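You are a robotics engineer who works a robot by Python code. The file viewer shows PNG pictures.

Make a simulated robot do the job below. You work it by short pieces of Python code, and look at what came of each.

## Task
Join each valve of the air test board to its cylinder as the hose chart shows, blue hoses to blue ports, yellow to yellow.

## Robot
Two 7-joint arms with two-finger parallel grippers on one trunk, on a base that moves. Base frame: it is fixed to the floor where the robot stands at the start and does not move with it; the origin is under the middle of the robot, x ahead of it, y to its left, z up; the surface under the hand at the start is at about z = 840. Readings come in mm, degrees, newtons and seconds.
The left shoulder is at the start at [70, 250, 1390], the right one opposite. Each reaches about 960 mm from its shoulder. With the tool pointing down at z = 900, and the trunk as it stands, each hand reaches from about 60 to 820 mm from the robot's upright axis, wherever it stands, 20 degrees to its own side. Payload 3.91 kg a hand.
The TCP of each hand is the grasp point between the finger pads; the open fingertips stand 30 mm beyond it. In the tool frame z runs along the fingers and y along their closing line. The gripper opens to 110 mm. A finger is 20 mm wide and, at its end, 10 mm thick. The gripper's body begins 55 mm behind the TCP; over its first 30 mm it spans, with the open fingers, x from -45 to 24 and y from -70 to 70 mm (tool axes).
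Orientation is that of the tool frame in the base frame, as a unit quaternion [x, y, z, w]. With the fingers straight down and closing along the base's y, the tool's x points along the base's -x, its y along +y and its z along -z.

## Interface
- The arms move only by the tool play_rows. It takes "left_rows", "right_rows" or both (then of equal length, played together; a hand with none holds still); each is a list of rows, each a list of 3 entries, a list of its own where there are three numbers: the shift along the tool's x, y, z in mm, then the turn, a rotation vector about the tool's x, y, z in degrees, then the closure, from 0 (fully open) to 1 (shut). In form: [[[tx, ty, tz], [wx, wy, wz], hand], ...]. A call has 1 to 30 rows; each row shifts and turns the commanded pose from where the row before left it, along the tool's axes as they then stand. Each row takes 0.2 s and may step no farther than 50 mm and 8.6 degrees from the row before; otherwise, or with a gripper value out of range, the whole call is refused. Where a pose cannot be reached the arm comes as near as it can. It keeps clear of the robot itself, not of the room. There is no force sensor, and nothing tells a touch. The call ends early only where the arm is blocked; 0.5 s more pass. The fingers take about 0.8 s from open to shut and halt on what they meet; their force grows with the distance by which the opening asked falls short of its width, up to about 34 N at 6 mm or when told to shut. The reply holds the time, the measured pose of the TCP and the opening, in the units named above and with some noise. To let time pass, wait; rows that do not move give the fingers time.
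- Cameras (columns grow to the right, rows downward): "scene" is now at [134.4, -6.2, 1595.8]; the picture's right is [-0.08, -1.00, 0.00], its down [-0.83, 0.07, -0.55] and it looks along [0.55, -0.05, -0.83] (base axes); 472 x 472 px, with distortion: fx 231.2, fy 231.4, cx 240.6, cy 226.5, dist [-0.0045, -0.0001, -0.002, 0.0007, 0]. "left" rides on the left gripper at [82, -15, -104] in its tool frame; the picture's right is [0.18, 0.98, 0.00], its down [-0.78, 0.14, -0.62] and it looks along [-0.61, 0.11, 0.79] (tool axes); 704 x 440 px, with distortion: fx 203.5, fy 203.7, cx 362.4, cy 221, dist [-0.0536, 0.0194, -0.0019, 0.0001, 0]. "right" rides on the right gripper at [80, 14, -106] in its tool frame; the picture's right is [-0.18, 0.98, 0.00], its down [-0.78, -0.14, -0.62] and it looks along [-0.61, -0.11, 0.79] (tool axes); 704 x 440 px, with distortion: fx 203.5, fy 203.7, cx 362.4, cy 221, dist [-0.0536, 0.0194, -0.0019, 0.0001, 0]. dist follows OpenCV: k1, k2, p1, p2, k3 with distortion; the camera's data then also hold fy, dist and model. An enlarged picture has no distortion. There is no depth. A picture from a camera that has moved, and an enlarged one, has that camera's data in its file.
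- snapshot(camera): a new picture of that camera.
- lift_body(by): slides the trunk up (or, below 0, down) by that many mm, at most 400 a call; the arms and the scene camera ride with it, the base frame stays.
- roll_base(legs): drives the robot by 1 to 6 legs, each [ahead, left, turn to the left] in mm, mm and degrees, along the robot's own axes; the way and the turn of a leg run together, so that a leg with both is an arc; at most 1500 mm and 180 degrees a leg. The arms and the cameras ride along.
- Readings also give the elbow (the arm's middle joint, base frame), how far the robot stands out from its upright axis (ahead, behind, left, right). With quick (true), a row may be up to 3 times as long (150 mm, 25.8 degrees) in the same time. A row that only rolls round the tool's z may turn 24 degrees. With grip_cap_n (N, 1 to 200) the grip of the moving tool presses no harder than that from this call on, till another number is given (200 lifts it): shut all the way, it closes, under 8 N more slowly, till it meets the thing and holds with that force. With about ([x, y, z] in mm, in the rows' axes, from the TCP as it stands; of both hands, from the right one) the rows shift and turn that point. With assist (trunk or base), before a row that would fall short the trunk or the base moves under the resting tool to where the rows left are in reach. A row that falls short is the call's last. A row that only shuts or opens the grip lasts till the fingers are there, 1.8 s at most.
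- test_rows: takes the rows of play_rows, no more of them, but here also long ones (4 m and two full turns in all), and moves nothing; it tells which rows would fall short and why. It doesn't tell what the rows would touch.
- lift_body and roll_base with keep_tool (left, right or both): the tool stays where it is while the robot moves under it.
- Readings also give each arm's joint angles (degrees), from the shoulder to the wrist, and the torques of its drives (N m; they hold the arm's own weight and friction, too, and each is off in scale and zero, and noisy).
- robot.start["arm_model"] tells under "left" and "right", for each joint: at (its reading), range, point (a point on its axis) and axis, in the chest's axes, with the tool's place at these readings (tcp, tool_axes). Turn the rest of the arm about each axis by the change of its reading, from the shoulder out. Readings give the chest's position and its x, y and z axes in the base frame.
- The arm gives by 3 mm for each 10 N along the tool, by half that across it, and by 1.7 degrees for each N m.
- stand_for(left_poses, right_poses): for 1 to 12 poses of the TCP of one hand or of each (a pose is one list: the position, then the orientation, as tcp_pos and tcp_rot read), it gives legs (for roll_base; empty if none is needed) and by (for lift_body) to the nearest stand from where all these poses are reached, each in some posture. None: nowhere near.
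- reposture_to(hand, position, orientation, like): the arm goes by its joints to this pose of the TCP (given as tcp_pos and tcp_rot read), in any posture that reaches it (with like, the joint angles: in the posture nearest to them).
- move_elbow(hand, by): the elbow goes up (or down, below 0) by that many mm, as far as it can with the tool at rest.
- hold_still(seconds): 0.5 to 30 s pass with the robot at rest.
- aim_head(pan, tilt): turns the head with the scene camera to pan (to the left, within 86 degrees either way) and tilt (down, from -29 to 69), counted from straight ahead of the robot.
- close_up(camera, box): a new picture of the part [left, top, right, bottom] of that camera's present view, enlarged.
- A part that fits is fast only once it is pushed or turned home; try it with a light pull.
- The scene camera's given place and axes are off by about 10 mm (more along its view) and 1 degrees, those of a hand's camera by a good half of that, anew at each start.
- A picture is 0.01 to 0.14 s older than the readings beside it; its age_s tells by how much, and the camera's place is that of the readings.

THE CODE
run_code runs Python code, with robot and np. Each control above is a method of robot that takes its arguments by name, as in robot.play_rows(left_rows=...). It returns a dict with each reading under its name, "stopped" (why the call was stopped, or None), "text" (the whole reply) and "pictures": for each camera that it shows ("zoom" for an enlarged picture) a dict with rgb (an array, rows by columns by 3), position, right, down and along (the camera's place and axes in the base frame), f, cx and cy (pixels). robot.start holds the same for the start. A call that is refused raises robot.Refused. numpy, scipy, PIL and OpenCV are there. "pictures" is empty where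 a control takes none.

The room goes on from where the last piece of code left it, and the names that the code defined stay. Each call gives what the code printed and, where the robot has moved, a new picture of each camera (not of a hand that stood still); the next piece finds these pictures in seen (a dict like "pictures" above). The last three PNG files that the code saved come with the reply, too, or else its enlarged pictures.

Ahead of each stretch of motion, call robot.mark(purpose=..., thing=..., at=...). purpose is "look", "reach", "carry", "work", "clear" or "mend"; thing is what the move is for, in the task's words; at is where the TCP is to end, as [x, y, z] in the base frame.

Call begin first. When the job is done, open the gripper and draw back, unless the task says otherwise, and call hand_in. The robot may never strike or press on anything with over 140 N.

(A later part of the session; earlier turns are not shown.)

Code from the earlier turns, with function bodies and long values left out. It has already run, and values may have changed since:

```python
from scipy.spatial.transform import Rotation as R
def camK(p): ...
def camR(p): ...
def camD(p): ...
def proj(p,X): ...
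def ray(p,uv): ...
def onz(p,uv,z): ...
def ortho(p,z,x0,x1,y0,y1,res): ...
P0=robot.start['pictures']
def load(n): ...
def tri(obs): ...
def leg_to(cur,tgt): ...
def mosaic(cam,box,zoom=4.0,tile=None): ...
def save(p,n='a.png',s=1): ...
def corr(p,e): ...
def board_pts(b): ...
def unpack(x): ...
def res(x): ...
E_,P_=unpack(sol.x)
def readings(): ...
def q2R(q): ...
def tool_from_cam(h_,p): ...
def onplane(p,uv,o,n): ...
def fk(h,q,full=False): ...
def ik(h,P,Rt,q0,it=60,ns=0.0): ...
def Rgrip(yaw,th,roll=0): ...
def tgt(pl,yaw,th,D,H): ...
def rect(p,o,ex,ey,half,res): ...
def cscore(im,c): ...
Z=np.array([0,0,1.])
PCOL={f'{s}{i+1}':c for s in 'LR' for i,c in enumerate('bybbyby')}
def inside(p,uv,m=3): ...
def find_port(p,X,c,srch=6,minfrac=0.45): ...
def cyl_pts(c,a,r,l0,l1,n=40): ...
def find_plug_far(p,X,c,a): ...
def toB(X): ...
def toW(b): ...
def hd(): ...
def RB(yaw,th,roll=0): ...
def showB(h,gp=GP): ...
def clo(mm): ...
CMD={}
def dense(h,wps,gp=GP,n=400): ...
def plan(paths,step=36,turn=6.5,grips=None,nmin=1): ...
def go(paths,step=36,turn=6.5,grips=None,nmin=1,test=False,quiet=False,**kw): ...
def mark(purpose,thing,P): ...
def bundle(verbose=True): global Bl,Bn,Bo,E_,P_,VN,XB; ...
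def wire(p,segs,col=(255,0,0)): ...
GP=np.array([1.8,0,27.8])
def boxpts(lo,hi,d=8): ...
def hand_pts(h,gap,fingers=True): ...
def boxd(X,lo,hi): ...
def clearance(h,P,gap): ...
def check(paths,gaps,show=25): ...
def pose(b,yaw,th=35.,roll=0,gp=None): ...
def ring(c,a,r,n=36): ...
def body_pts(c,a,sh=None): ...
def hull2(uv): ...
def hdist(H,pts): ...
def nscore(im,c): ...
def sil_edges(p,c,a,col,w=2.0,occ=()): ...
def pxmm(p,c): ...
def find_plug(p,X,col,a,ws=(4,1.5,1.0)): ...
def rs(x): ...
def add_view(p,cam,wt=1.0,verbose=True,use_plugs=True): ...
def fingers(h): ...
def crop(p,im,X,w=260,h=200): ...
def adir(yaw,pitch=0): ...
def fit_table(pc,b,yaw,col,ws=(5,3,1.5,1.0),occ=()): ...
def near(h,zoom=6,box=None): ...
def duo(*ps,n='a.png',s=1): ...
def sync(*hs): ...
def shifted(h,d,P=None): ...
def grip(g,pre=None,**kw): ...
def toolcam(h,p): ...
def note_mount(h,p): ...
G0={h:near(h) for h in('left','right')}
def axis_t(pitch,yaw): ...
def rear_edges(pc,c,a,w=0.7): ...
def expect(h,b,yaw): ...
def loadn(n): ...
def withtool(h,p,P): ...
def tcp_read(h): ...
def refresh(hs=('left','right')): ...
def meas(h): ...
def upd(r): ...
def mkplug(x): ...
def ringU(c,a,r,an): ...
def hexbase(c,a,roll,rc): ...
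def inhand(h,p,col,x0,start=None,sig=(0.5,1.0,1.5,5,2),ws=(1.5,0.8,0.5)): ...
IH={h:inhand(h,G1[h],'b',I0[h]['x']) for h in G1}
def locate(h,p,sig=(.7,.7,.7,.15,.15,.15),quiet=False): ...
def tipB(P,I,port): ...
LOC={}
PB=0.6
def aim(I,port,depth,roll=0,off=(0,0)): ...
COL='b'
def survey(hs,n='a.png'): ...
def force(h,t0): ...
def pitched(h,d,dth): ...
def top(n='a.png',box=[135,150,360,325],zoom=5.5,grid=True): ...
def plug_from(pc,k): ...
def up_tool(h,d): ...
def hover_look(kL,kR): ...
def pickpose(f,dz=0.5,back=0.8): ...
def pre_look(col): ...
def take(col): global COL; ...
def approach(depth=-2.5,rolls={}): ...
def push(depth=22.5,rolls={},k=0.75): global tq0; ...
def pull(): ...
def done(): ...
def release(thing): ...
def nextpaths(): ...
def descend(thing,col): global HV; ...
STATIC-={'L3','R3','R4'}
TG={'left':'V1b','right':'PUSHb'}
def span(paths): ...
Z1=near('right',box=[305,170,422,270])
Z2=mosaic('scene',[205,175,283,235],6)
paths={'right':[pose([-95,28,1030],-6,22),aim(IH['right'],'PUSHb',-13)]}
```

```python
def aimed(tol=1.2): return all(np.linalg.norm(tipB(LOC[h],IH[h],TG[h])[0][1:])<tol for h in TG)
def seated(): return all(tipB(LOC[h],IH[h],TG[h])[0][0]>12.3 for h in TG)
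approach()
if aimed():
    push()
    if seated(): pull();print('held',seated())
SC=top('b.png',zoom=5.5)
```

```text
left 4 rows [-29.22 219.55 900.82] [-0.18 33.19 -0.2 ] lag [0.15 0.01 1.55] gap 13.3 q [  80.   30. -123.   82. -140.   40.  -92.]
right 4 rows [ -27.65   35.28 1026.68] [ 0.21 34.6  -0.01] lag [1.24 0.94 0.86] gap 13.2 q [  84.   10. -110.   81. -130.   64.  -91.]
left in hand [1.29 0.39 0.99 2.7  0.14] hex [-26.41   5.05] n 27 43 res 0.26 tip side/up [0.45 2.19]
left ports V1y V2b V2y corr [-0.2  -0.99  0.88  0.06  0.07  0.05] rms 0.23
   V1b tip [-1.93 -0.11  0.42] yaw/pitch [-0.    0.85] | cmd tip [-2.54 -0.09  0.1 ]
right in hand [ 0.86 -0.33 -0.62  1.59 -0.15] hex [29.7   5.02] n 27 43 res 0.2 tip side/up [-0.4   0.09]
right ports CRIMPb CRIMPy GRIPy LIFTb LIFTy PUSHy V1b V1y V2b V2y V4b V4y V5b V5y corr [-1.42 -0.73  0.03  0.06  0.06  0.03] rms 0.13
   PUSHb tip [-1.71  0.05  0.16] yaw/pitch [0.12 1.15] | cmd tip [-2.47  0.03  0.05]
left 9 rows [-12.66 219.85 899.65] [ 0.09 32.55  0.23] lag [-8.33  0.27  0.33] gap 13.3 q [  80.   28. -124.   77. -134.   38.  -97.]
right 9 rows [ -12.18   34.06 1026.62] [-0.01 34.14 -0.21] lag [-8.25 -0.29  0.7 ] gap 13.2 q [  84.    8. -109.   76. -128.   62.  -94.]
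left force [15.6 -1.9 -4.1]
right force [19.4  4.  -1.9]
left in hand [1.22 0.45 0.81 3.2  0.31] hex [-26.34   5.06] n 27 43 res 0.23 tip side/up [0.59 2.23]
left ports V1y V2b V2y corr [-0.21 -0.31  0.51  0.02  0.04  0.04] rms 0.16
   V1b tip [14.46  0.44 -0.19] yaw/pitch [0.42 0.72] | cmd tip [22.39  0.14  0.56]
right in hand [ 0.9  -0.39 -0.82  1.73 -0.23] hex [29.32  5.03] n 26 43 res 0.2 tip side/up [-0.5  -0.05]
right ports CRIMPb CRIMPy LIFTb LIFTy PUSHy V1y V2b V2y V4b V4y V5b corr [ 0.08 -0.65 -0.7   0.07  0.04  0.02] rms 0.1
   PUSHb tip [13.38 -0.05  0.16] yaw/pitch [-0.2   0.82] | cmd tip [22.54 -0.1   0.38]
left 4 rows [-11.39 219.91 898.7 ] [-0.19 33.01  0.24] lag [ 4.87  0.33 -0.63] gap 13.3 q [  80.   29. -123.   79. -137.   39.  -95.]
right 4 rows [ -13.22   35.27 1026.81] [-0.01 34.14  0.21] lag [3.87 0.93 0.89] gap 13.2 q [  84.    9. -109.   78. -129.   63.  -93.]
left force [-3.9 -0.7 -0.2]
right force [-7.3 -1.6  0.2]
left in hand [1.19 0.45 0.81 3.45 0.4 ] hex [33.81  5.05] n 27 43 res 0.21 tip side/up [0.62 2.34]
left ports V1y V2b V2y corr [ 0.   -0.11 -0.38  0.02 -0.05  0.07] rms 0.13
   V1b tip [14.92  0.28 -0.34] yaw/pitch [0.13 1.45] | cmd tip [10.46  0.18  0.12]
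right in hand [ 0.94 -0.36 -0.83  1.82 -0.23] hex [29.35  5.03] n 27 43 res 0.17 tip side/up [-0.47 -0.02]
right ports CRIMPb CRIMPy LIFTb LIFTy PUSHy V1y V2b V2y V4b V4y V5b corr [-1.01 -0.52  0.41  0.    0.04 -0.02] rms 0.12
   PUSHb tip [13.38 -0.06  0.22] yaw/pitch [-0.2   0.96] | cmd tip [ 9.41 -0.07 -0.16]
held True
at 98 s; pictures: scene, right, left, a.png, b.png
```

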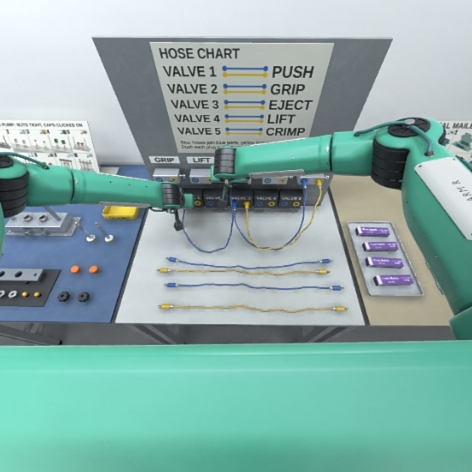

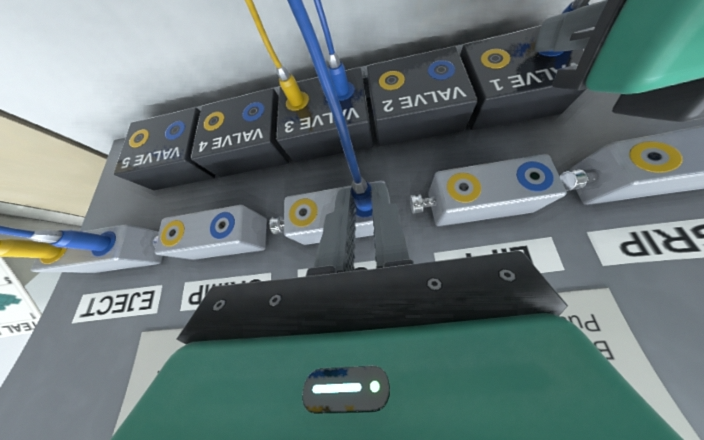

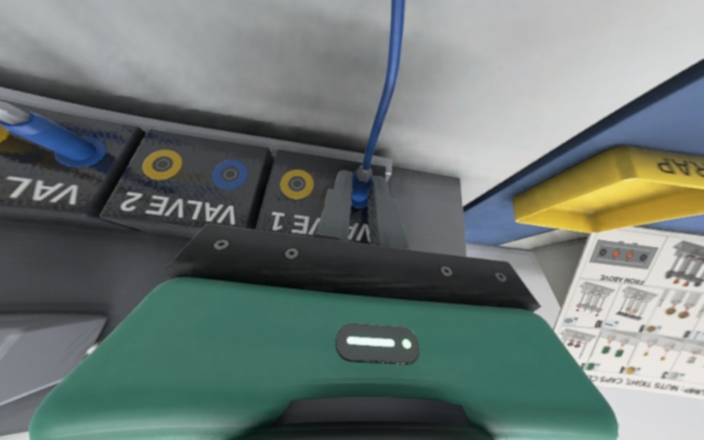

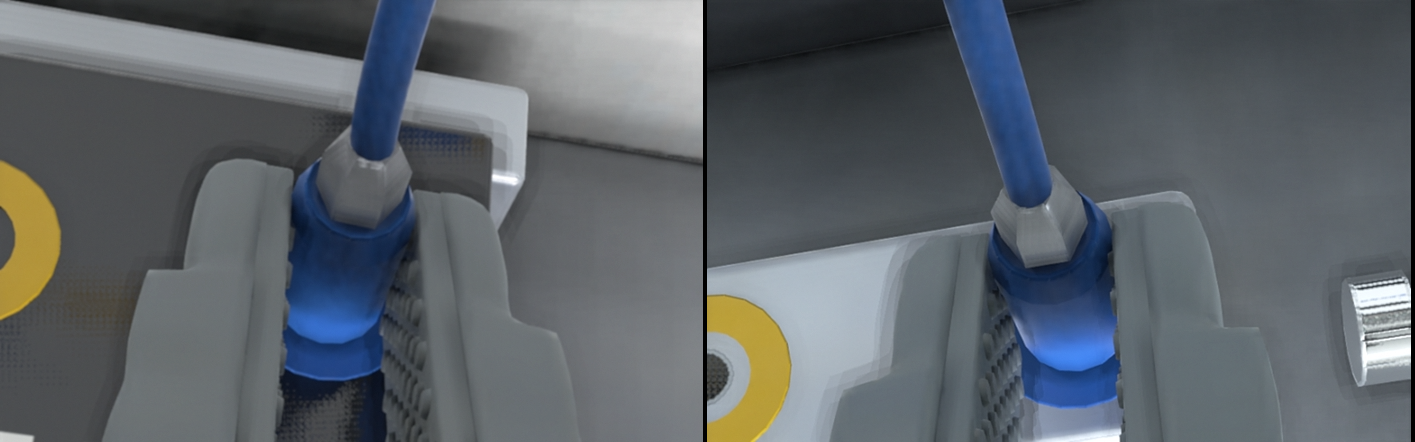

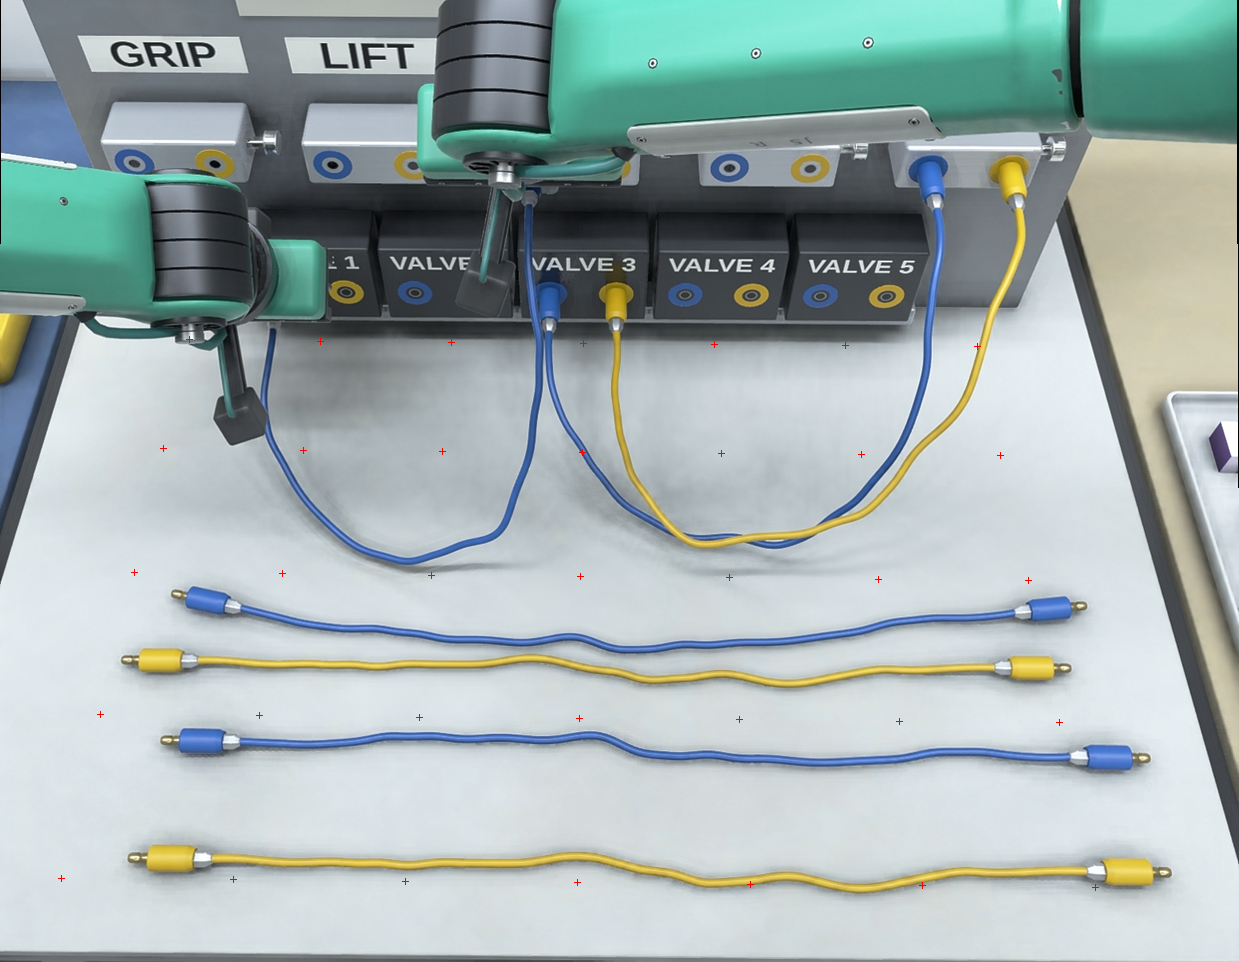

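```python
done()
def plug_from(pc,k,yaws=(-14,0,14)):
    best=None
    for dy in yaws:
        try: f=fit_table(pc,toB(P_[k]),(90 if k[0]=='L' else -90)+dy,PCOL[k],ws=(7,5,3,1.5,1.0))
        except Exception as e: continue
        if best is None or f[2]>best[2]: best=f
    b,yaw,n,res=best;print(k,b.round(1),round(yaw,1),n,round(res,2),'moved',(b-toB(P_[k])).round(1));return b,yaw
bL,yL=plug_from(SC,'L4');bR,yR=plug_from(SC,'R4')
def nextpaths(): return {'left':[up_tool('left',40),pose([-135,232,945],36),pose(bL+[-1,-6,36],yL)],
       'right':[up_tool('right',40),pose([-170,-90,1055],-35),pose(bR+[-22,40,115],yR+10),pose(bR+[0,6,36],yR)]}
check(nextpaths(),{'left':27,'right':27});go(nextpaths(),test=True)
```

```text
L4 [-223.2  244.6  848.2] 77.4 77 0.11 moved [ 0.9 -0.5  0. ]
R4 [-223.9 -307.1  848.2] -83.1 76 0.07 moved [-0.4  1.9  0. ]
clear {('left', 'valves'): (5.1, 0.0), ('left', 'cyl'): (23.0, 0.0), ('left', 'V1b'): (5.1, 0.02), ('right', 'cyl'): (6.0, 0.0), ('right', 'PUSHb'): (5.1, 0.0)} hands 80
left 17 every row is in reach
right 17 every row is in reach
at 98 s; pictures: scene
```

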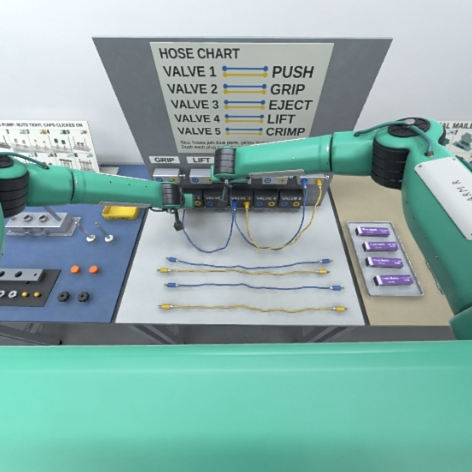

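```python
release('second blue hose')
paths=nextpaths();mark('reach','third blue hose',paths['left'][-1])
r=go(paths)
HV=hover_look('L4','R4')
SC=top('b.png',zoom=4.5)
```

```text
left [-16.18 219.81 898.61] [-0.18 32.36  0.24] gap 27.5 None
right [ -16.67   35.97 1026.66] [ 0.1  33.86  0.04] gap 27.1 None
left 17 rows [-224.04  236.98  883.79] [77.29 35.   -0.02] lag [ 0.12 -1.67 -0.43] gap 27.5 q [  66.   28. -110.   95. -132.   95.  -24.]
right 17 rows [-224.44 -302.42  883.01] [-82.96  35.21  -0.12] lag [-0.54 -1.3  -1.21] gap 27.1 q [  68.   37. -111.   97. -130.   92.  -22.]
L4 [-223.8  243.4  848.2] 77.8 68 0.06 vs scene [-0.7 -1.3  0. ]
R4 [-223.5 -305.   848.2] -83.5 69 0.06 vs scene [0.4 2.1 0. ]
at 102 s; pictures: scene, right, left, a.png, b.png
```

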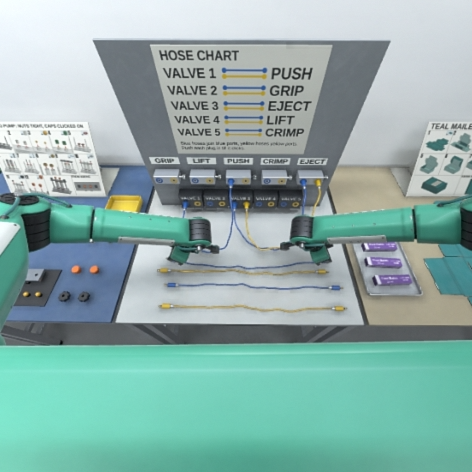

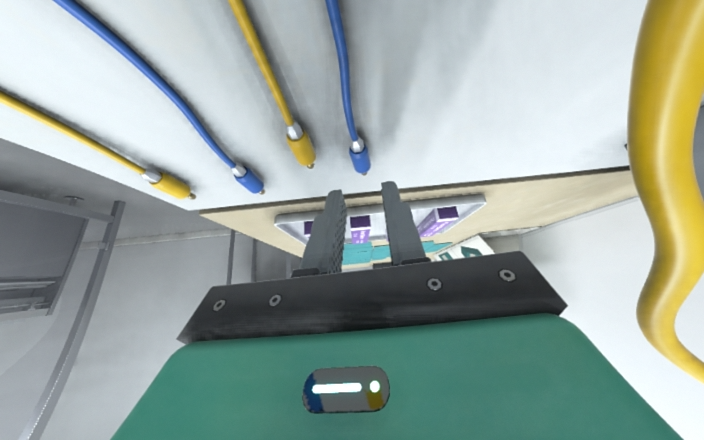

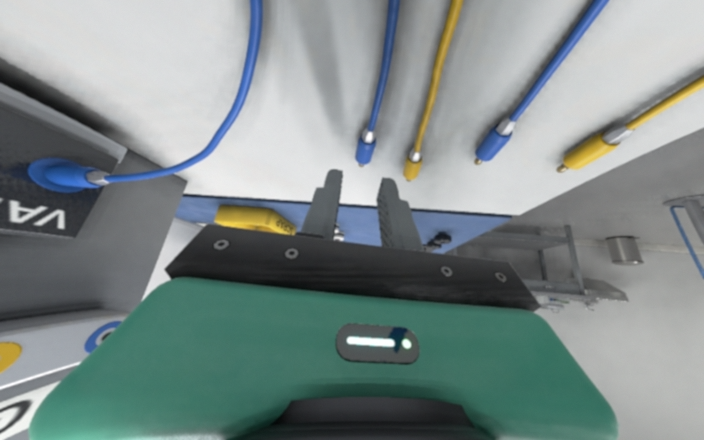

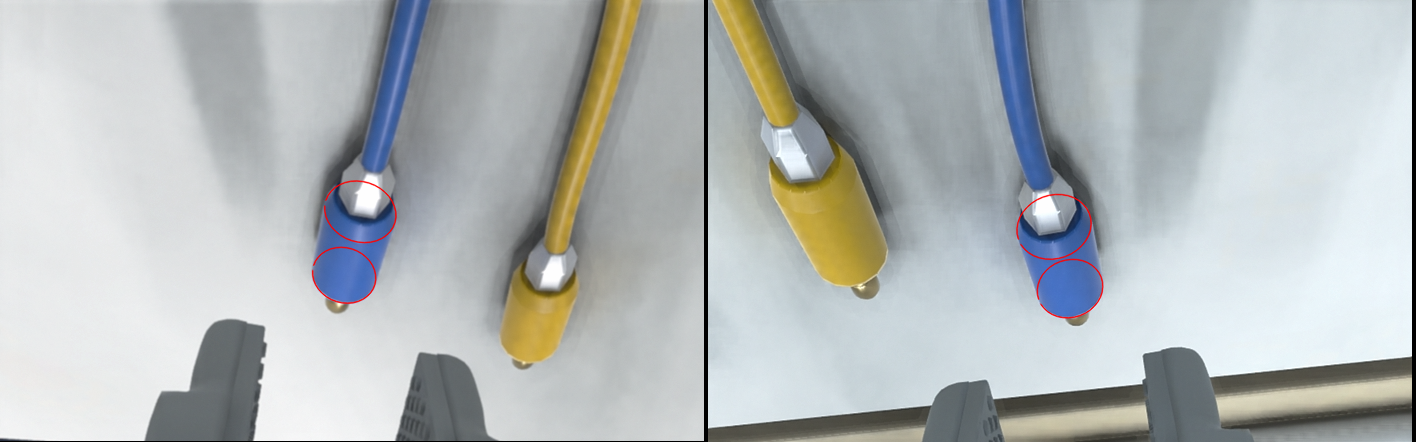

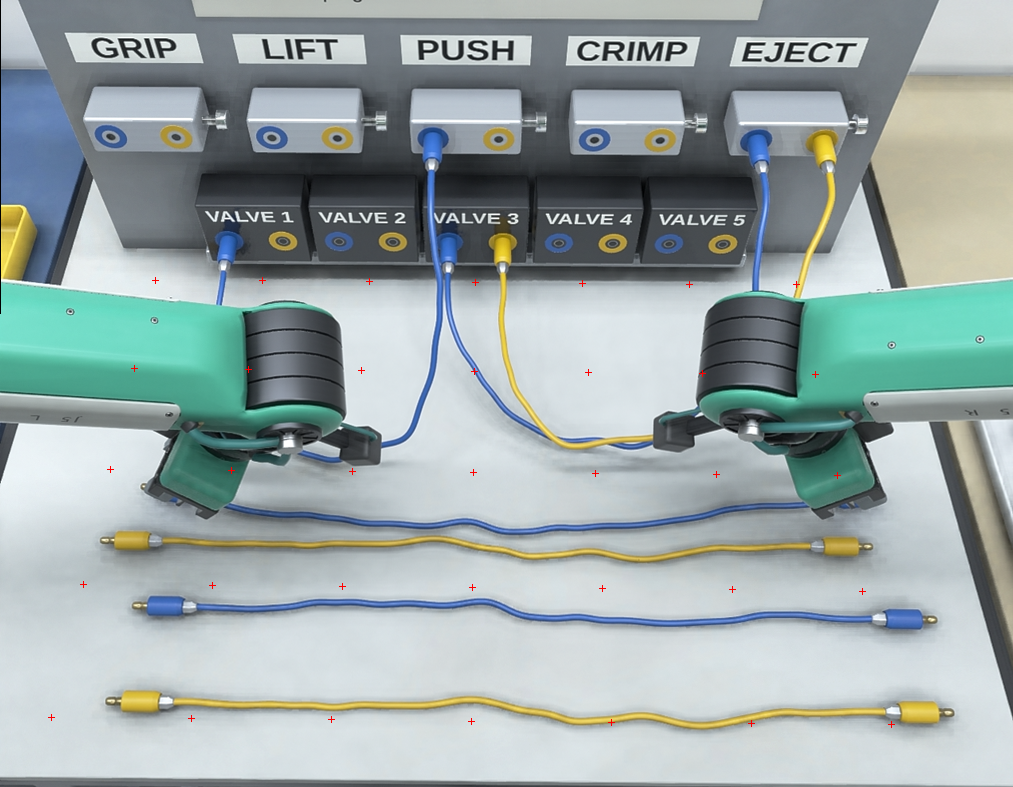

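```python
def descend(thing,col):
    global HV
    for h,b in(('left',bL),('right',bR)):
        if h not in HV: continue
        p,Rt=CMD[h];m,Rm=meas(h);f=HV[h]
        c0=0.35*(p+Rt@GP)+0.65*(m+Rm@GP);Rn=R.from_matrix([Rt,Rm]).mean(weights=[.3,.7]).as_matrix()
        # the hand picture fixes the plug relative to the hand across the line of sight
        cam=m+Rm@toolcam(h,P0[h])['position'];d=toW(f[0])-cam;d/=np.linalg.norm(d)
        e=(toW(b)-toW(f[0]))-(c0-(m+Rm@GP));e-=d*(e@d)
        c=c0+0.6*e;pl=toW(b)-0.4*(e-Z*e[2]);CMD[h]=(c-Rn@GP,Rn);HV[h]=(toB(pl),f[1])
        print(h,'hand',toB(c).round(1),'plug',HV[h][0].round(1))
    paths={h:[pickpose(HV[h],back=1.0)] for h in HV}
    mark('reach',thing,list(paths.values())[0][-1]);r=go(paths,step=13);pre_look(col)
descend('third blue hose','b')
```

```text
left hand [-223.7  237.6  884.1] plug [-223.4  244.6  848.2]
right hand [-224.7 -302.3  884. ] plug [-223.6 -306.9  848.2]
left 5 rows [-223.84  242.8   848.94] [77.79 34.97  0.05] lag [-0.21 -0.81  0.22] gap 27.5 q [  64.   27. -111.   90. -133.   92.  -24.]
right 5 rows [-224.46 -305.93  850.51] [-83.47  35.27   0.06] lag [-0.72 -0.06  1.79] gap 27.1 q [  65.   36. -112.   93. -131.   89.  -21.]
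left plug now [-223.5  244.7  848.2] 77.8 44 expect in hand (hover fit) [ 1.84  0.   -0.72  0.    0.  ] (this fit) [ 1.93  0.   -0.72  0.    0.  ]
right plug now [-224.2 -308.4  848.2] -83.8 41 expect in hand (hover fit) [ 1.01  0.   -2.3   0.    0.  ] (this fit) [ 2.43  0.   -2.3   0.    0.  ]
at 104 s; pictures: scene, right, left, a.png
```

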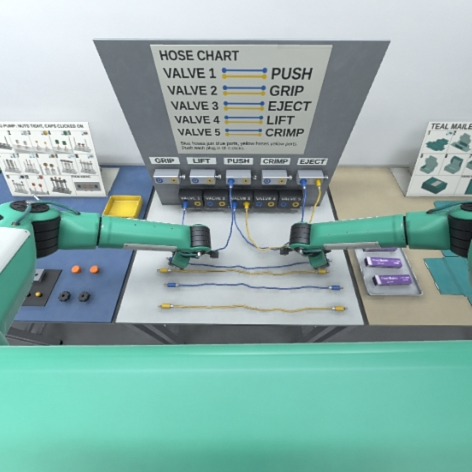

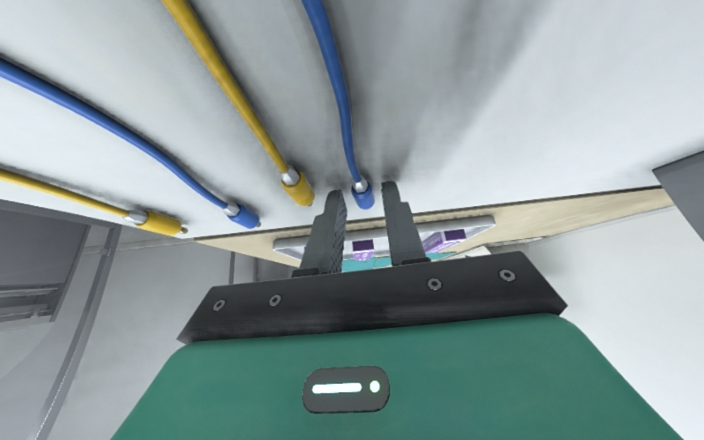

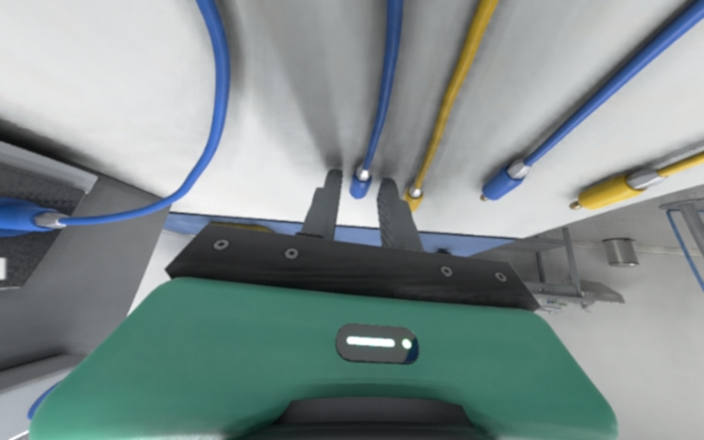

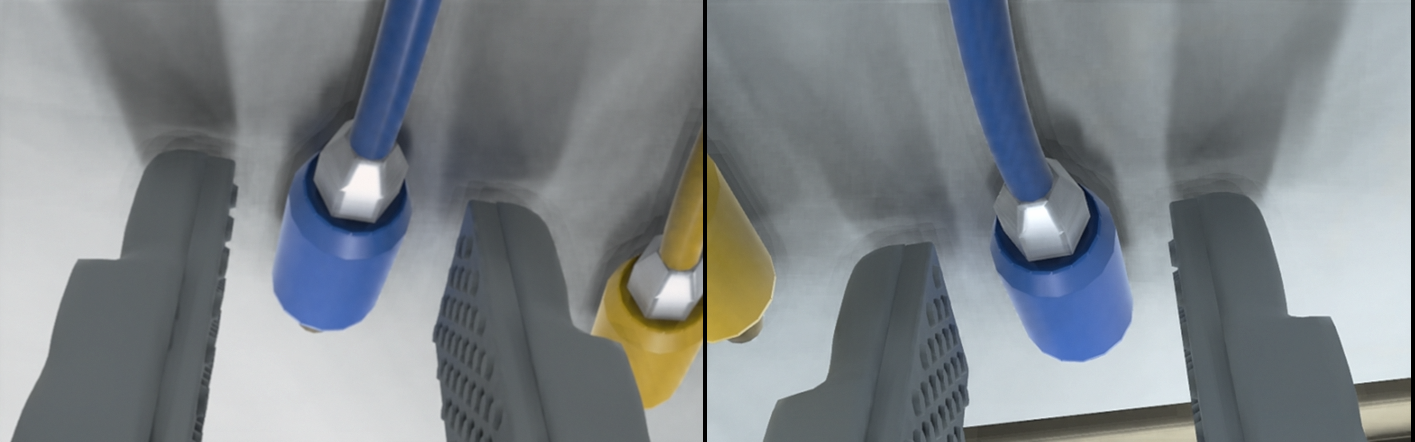

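```python
def take(col,pre=None):
    global COL;COL=col
    r=grip({h:1.0 for h in HV},pre=pre)
    for h in HV:
        G0[h]=near(h);x0=0.7*np.array([0.9,0,-0.5,0,0])+0.3*expect(h,HV[h][0],0)+[0,0,0,PB,0]
        IH[h]=inhand(h,G0[h],col,x0,start=x0+[0,0.3 if h=='left' else -0.4,0,0,0],sig=(0.8,1.0,0.7,5,2),ws=(2.0,1.2,0.7,0.5))
    duo(*[IH[h]['im'] for h in HV],s=1.7)
take('b',pre={'right':[0,0,-0.9]});STATIC-={'L4','R4'}
TG={'left':'GRIPb','right':'V2b'}
bL,yL=HV['left'][:2];bR,yR=HV['right'][:2]
tL,tR=toB(P_[TG['left']]),toB(P_[TG['right']])
paths={'left':[pose(bL+[-3,-4,30],yL-4),pose([-185,268,985],36),pose(tL+[-88,-3,1],5),aim(IH['left'],TG['left'],-14)],
       'right':[pose(bR+[-16,10,36],yR+3),pose([-262,-130,985],-52),pose([-215,85,985],-15),pose(tR+[-98,0,26],-2),aim(IH['right'],TG['right'],-14)]}
check(paths,{'left':14,'right':14},show=40);go(paths,test=True);span(paths)
```

```text
left [-223.86  242.47  849.08] [77.77 34.94  0.12] gap 13.1 None
right [-224.94 -305.34  849.13] [-83.45  35.23   0.01] gap 13.7 None
left in hand [ 1.5   0.16 -0.53  0.57 -0.02] hex [30.97  5.04] n 28 43 res 0.18 tip side/up [ 0.15 -0.28]
right in hand [ 1.08 -0.42 -0.66  0.88 -0.5 ] hex [27.54  5.05] n 30 43 res 0.16 tip side/up [-0.64 -0.27]
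clear {('left', 'table'): (1.2, 0.0), ('left', 'cyl'): (30.1, 1.0), ('right', 'table'): (0.3, 0.0), ('right', 'valves'): (29.5, 1.0), ('right', 'PUSHb'): (29.8, 1.0)} hands 22
left 20 every row is in reach
right 20 right hand would fall short: row 12, 13, 14, 15, 16, 17, 18 (row 12: the arm would meet the other arm; short by 27.0 mm and 5.0 degrees; another posture of the arm reaches the last pose; with assist the robot looks for a place from which the rows are in reach)
plug distance [549. 547. 540. 526. 508. 489. 467. 445. 421. 395. 369. 342. 315. 289. 263. 237. 213. 195. 187. 185. 188. 194. 201. 206. 209.]
at 105 s; pictures: scene, right, left, a.png
```

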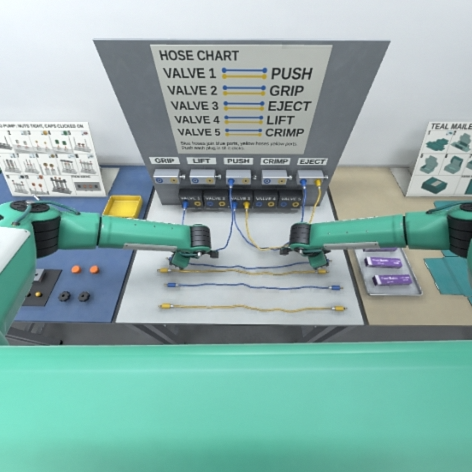

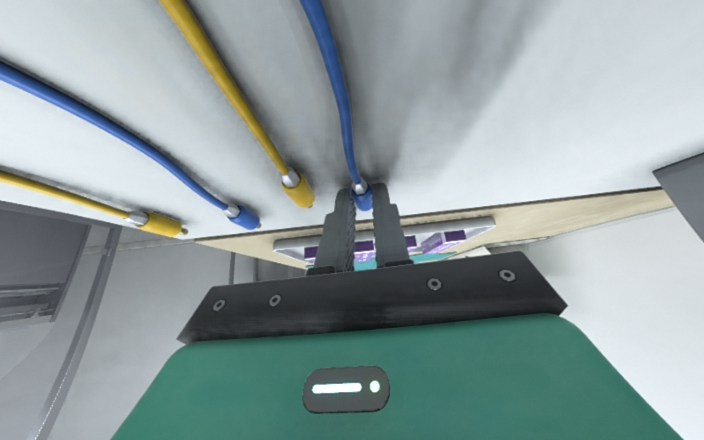

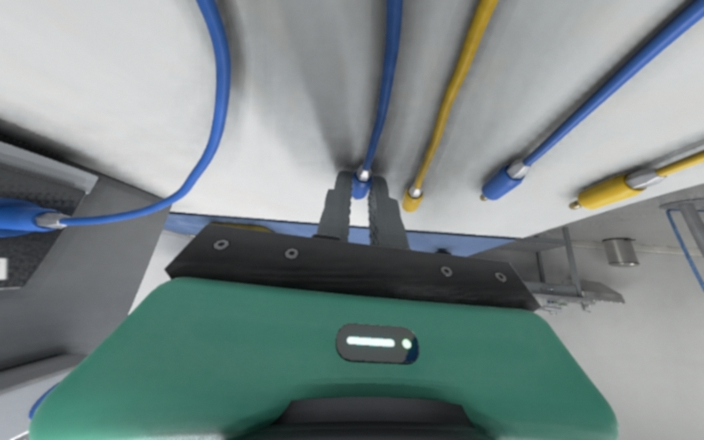

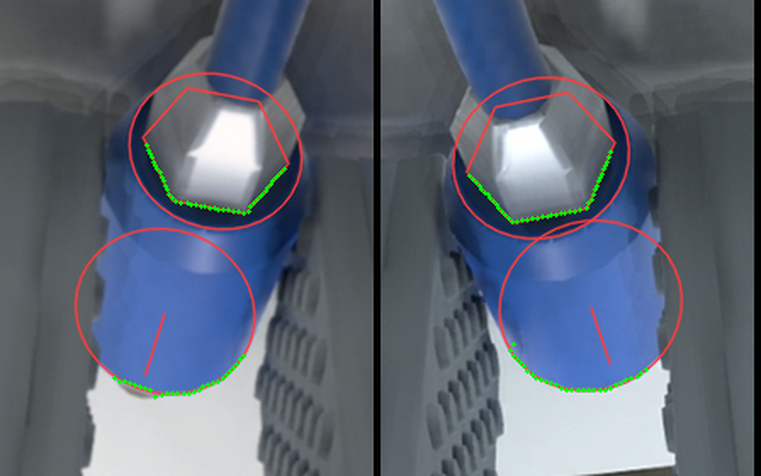

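```python
def test2(paths):
    rows,seq=plan(paths,36,7);print(robot.test_rows(**{h+'_rows':rows[h][:30] for h in rows})['text'])
paths={'left':[pose(bL+[-3,-3,30],yL-8),pose([-205,285,965],24),pose(tL+[-125,6,-2],1),aim(IH['left'],TG['left'],-14)],
       'right':[pose(bR+[-16,10,36],yR+3),pose([-262,-140,985],-46),pose([-218,75,985],-8),pose(tR+[-100,-2,26],0),aim(IH['right'],TG['right'],-14)]}
check(paths,{'left':14,'right':14},show=40);test2(paths);span(paths)
```

```text
clear {('left', 'table'): (1.2, 0.0), ('left', 'cyl'): (30.1, 1.0), ('right', 'table'): (0.3, 0.0), ('right', 'valves'): (29.5, 1.0), ('right', 'PUSHb'): (29.8, 1.0)} hands 63
every row is in reach
plug distance [549. 548. 541. 528. 511. 493. 474. 453. 432. 408. 382. 356. 330. 303. 275. 248. 223. 206. 200. 199. 199. 201. 204. 207. 209.]
at 105 s; pictures: scene
```

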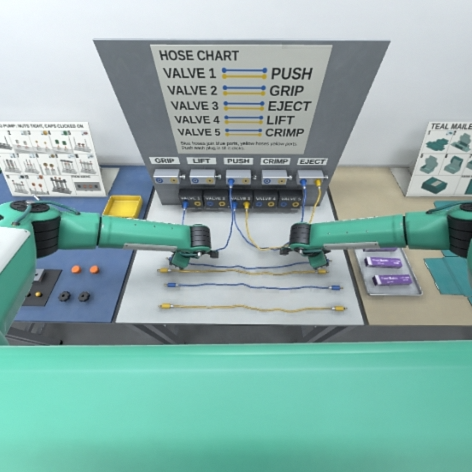

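```python
mark('carry','third blue hose to VALVE 2 and GRIP',paths['right'][-1])
r=go(paths,step=32,turn=6)
BOX={'left':[40,20,480,250],'right':[150,110,640,250]}
survey(TG)
SC=top('b.png',zoom=4.5)
```

```text
left 23 rows [ -41.53  290.49 1026.36] [ 0.05 34.92 -0.15] lag [-0.45  0.71  0.64] gap 13.3 q [  95.   44. -124.   98. -132.   43. -102.]
right 23 rows [-36.45 122.48 902.34] [ 0.46 34.79  0.04] lag [4.13 0.1  1.52] gap 13.5 q [  73.   -7. -116.   58. -134.   56.  -88.]
left in hand [ 1.56  0.28 -0.48  1.24  0.28] hex [-29.46   5.02] n 28 43 res 0.24 tip side/up [0.41 0.07]
left ports GRIPb GRIPy LIFTb LIFTy V1y V2b corr [-0.68 -0.29 -0.49  0.01 -0.06  0.06] rms 0.26
   GRIPb tip [-14.83   0.04   0.88] yaw/pitch [0.26 1.15] | cmd tip [-13.94   0.26   0.35]
right in hand [ 1.06 -0.35 -0.61  1.3  -0.24] hex [27.57  5.03] n 29 43 res 0.19 tip side/up [-0.45 -0.03]
right ports V1y V2b V2y V4b corr [-0.52 -0.84 -0.98  0.09 -0.07 -0.06] rms 0.31
   V2b tip [-11.25  -0.22   0.95] yaw/pitch [0.18 0.98] | cmd tip [-14.02   0.19   0.24]
at 110 s; pictures: scene, right, left, a.png, b.png
```

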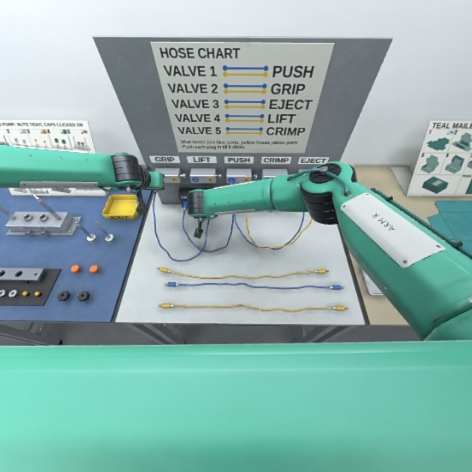

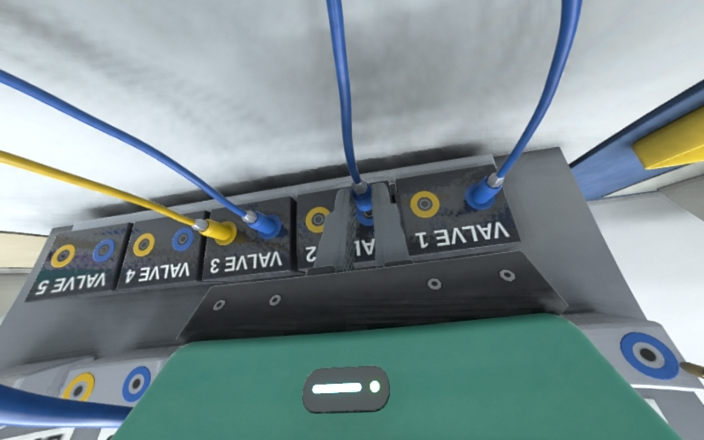

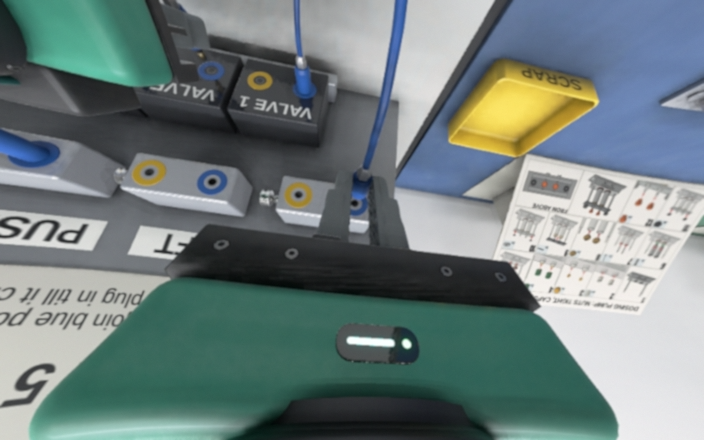

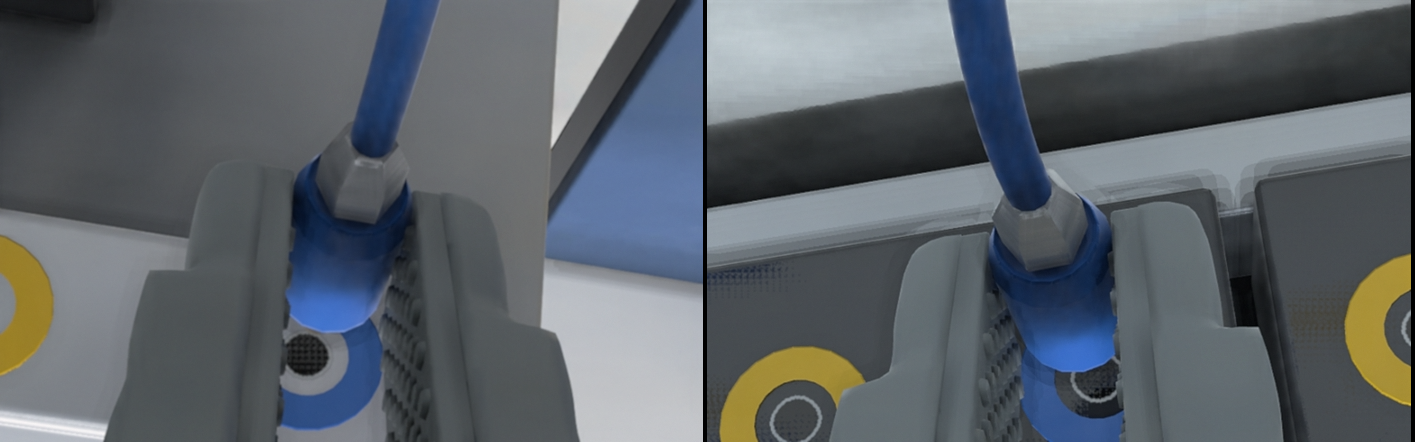

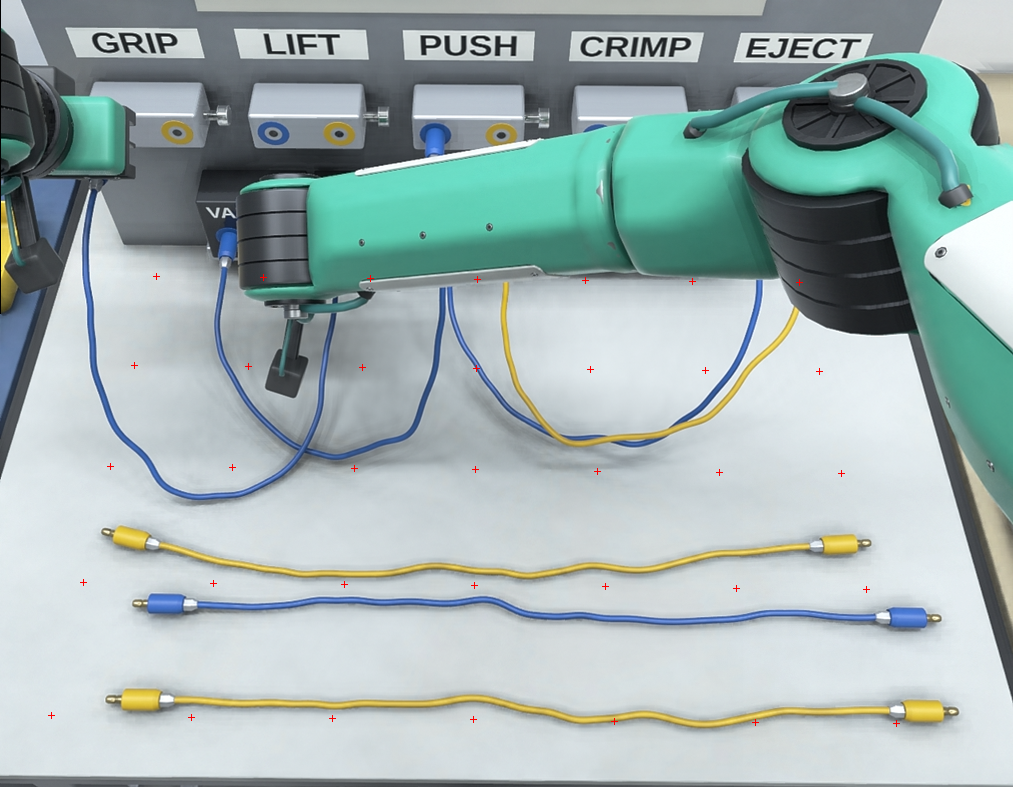

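```python
approach()
if aimed():
    push()
    if seated(): pull();print('held',seated())
SC=top('b.png',zoom=5.5)
```

```text
left 4 rows [ -29.84  290.01 1026.71] [ 0.04 34.25 -0.18] lag [-0.21  0.35  1.03] gap 13.3 q [  95.   43. -124.   95. -129.   42. -104.]
right 4 rows [-29.74 121.51 902.15] [ 0.03 34.37 -0.14] lag [-0.69 -0.81  1.36] gap 13.5 q [  73.   -8. -116.   55. -132.   55.  -90.]
left in hand [ 1.64  0.27 -0.46  1.38  0.19] hex [30.45  5.01] n 28 43 res 0.23 tip side/up [0.35 0.15]
left ports GRIPy LIFTb LIFTy V1y V2b corr [ 0.1  -0.78  0.13 -0.09  0.01  0.06] rms 0.18
   GRIPb tip [-2.66  0.53  0.51] yaw/pitch [0.23 0.71] | cmd tip [-2.43 -0.06  0.08]
right in hand [ 1.04 -0.32 -0.57  1.41 -0.16] hex [27.32  5.03] n 30 43 res 0.19 tip side/up [-0.39  0.05]
right ports V1y V2y V4b corr [ 0.52 -0.52  0.45  0.07  0.06  0.07] rms 0.18
   V2b tip [-3.43 -0.25  0.89] yaw/pitch [-0.07  0.67] | cmd tip [-2.53  0.06  0.08]
left 9 rows [ -15.94  290.22 1026.77] [ 0.08 34.04  0.1 ] lag [-11.23   0.54   1.  ] gap 13.4 q [  94.   41. -124.   90. -126.   41. -107.]
right 9 rows [-13.61 123.18 903.07] [-0.16 34.32  0.08] lag [-9.58  0.88  2.22] gap 13.5 q [  72.   -9. -115.   49. -130.   52.  -94.]
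left force [19.7 -0.7 -4.6]
right force [14.8  3.6  0.6]
left in hand [ 1.72  0.23 -0.59  3.34  0.22] hex [-29.91   5.01] n 28 43 res 0.24 tip side/up [0.33 0.9 ]
left ports GRIPy LIFTb LIFTy V1y corr [-0.47 -0.66  1.02 -0.04 -0.02  0.01] rms 0.2
   GRIPb tip [12.22  0.18  0.98] yaw/pitch [0.28 2.42] | cmd tip [22.54 -0.02  1.27]
right in hand [ 1.04 -0.38 -0.7   1.84 -0.29] hex [27.37  5.03] n 29 43 res 0.24 tip side/up [-0.51  0.12]
right ports V1y V2y V4b corr [-0.95 -1.51  1.02  0.11  0.05 -0.03] rms 0.17
   V2b tip [13.18 -0.01  0.29] yaw/pitch [-0.38  1.05] | cmd tip [22.5  -0.12  0.58]
at 115 s; pictures: scene, right, left, a.png, b.png
```

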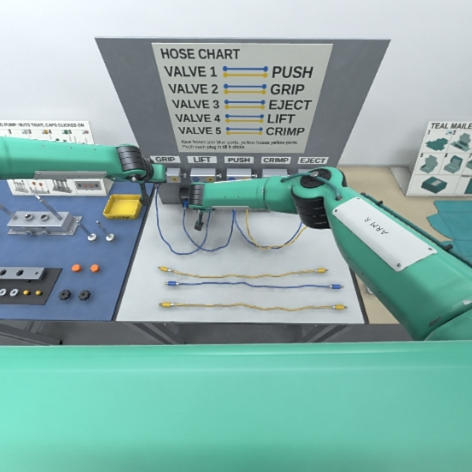

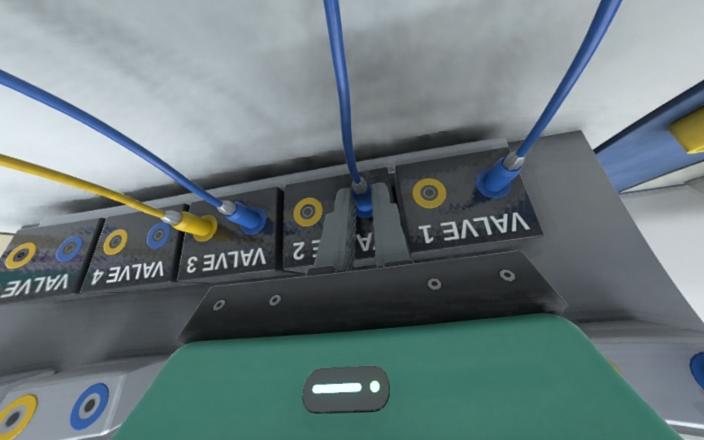

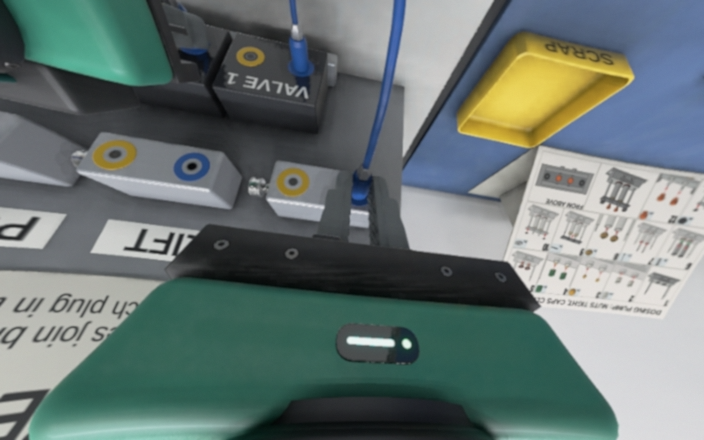

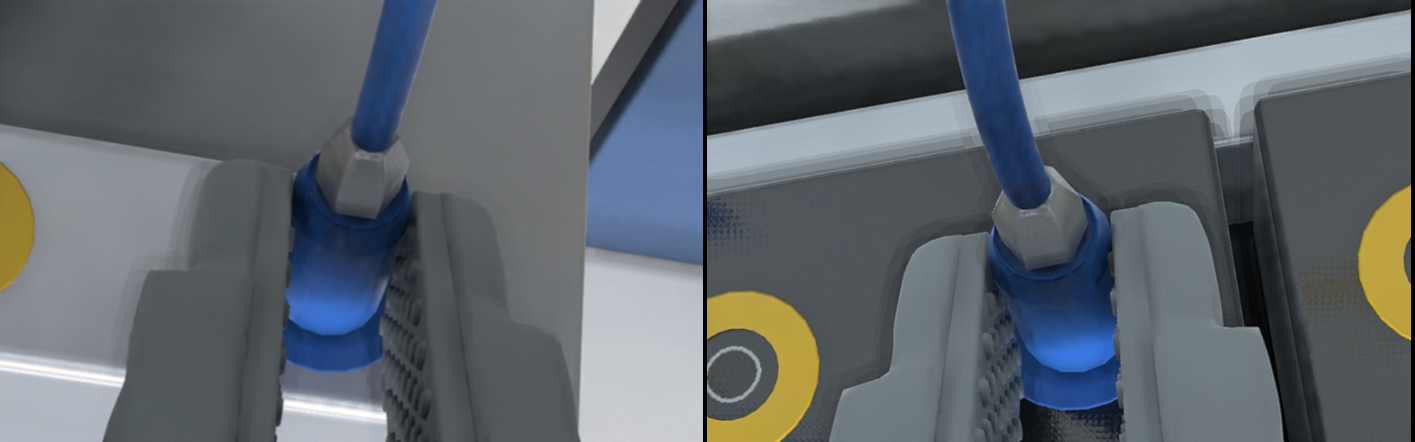

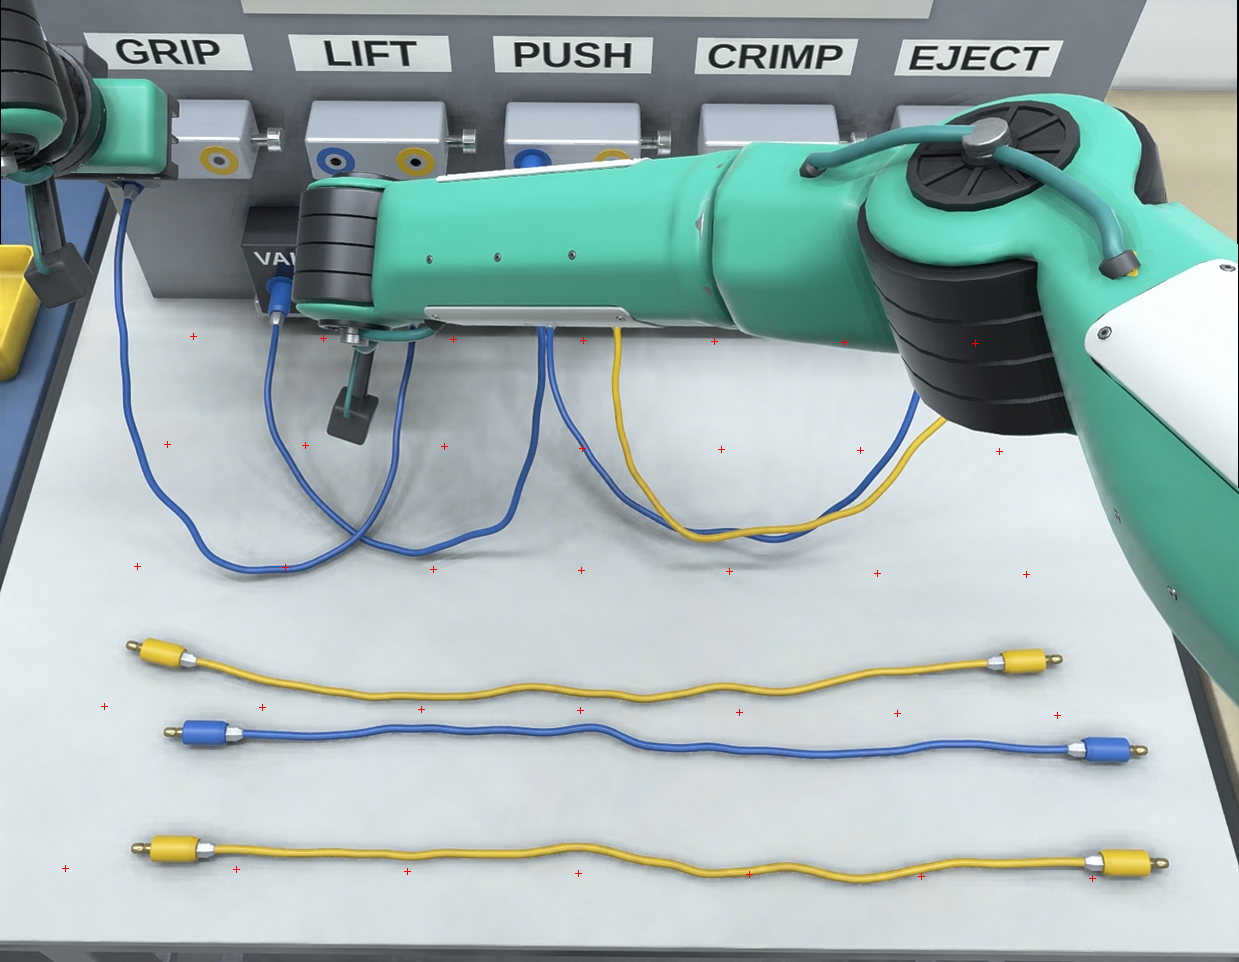

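```python
def deff(h):
    d=tipB(LOC[h],IH[h],TG[h])[0];return d[0]+np.clip((d[2]-0.2)/0.45,-1.5,1.5)
def seated(): 
    print('depths',[round(deff(h),1) for h in TG]);return all(deff(h)>12.6 for h in TG)
print(seated())
pull();print('held',seated())
```

```text
depths [np.float64(13.7), np.float64(13.4)]
True
left 4 rows [ -15.14  289.19 1027.16] [ 0.03 34.47  0.2 ] lag [ 3.9  -0.49  1.39] gap 13.4 q [  94.   42. -124.   93. -128.   42. -106.]
right 4 rows [-12.25 122.61 900.95] [ 0.32 34.69 -0.14] lag [5.09 0.31 0.09] gap 13.5 q [  72.   -8. -115.   52. -131.   53.  -92.]
left force [-8.5 -1.7  2.9]
right force [-7.6 -1.5  0.3]
left in hand [ 1.79  0.24 -0.64  2.86  0.24] hex [29.99  5.01] n 29 43 res 0.23 tip side/up [0.35 0.63]
left ports GRIPy LIFTb LIFTy V1y corr [ 0.6  -0.96  0.41 -0.01  0.01  0.05] rms 0.22
   GRIPb tip [12.22  0.17  0.99] yaw/pitch [0.26 2.33] | cmd tip [ 8.32 -0.    0.43]
right in hand [ 1.04 -0.35 -0.68  1.78 -0.27] hex [27.22  5.02] n 29 43 res 0.21 tip side/up [-0.47  0.11]
right ports V1y V2y V4b corr [-0.44 -0.27 -0.85  0.05 -0.01  0.02] rms 0.27
   V2b tip [13.27  0.    0.3 ] yaw/pitch [0.04 1.42] | cmd tip [ 9.19 -0.07  0.02]
depths [np.float64(13.7), np.float64(13.5)]
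held True
at 116 s; pictures: scene, a.png
```

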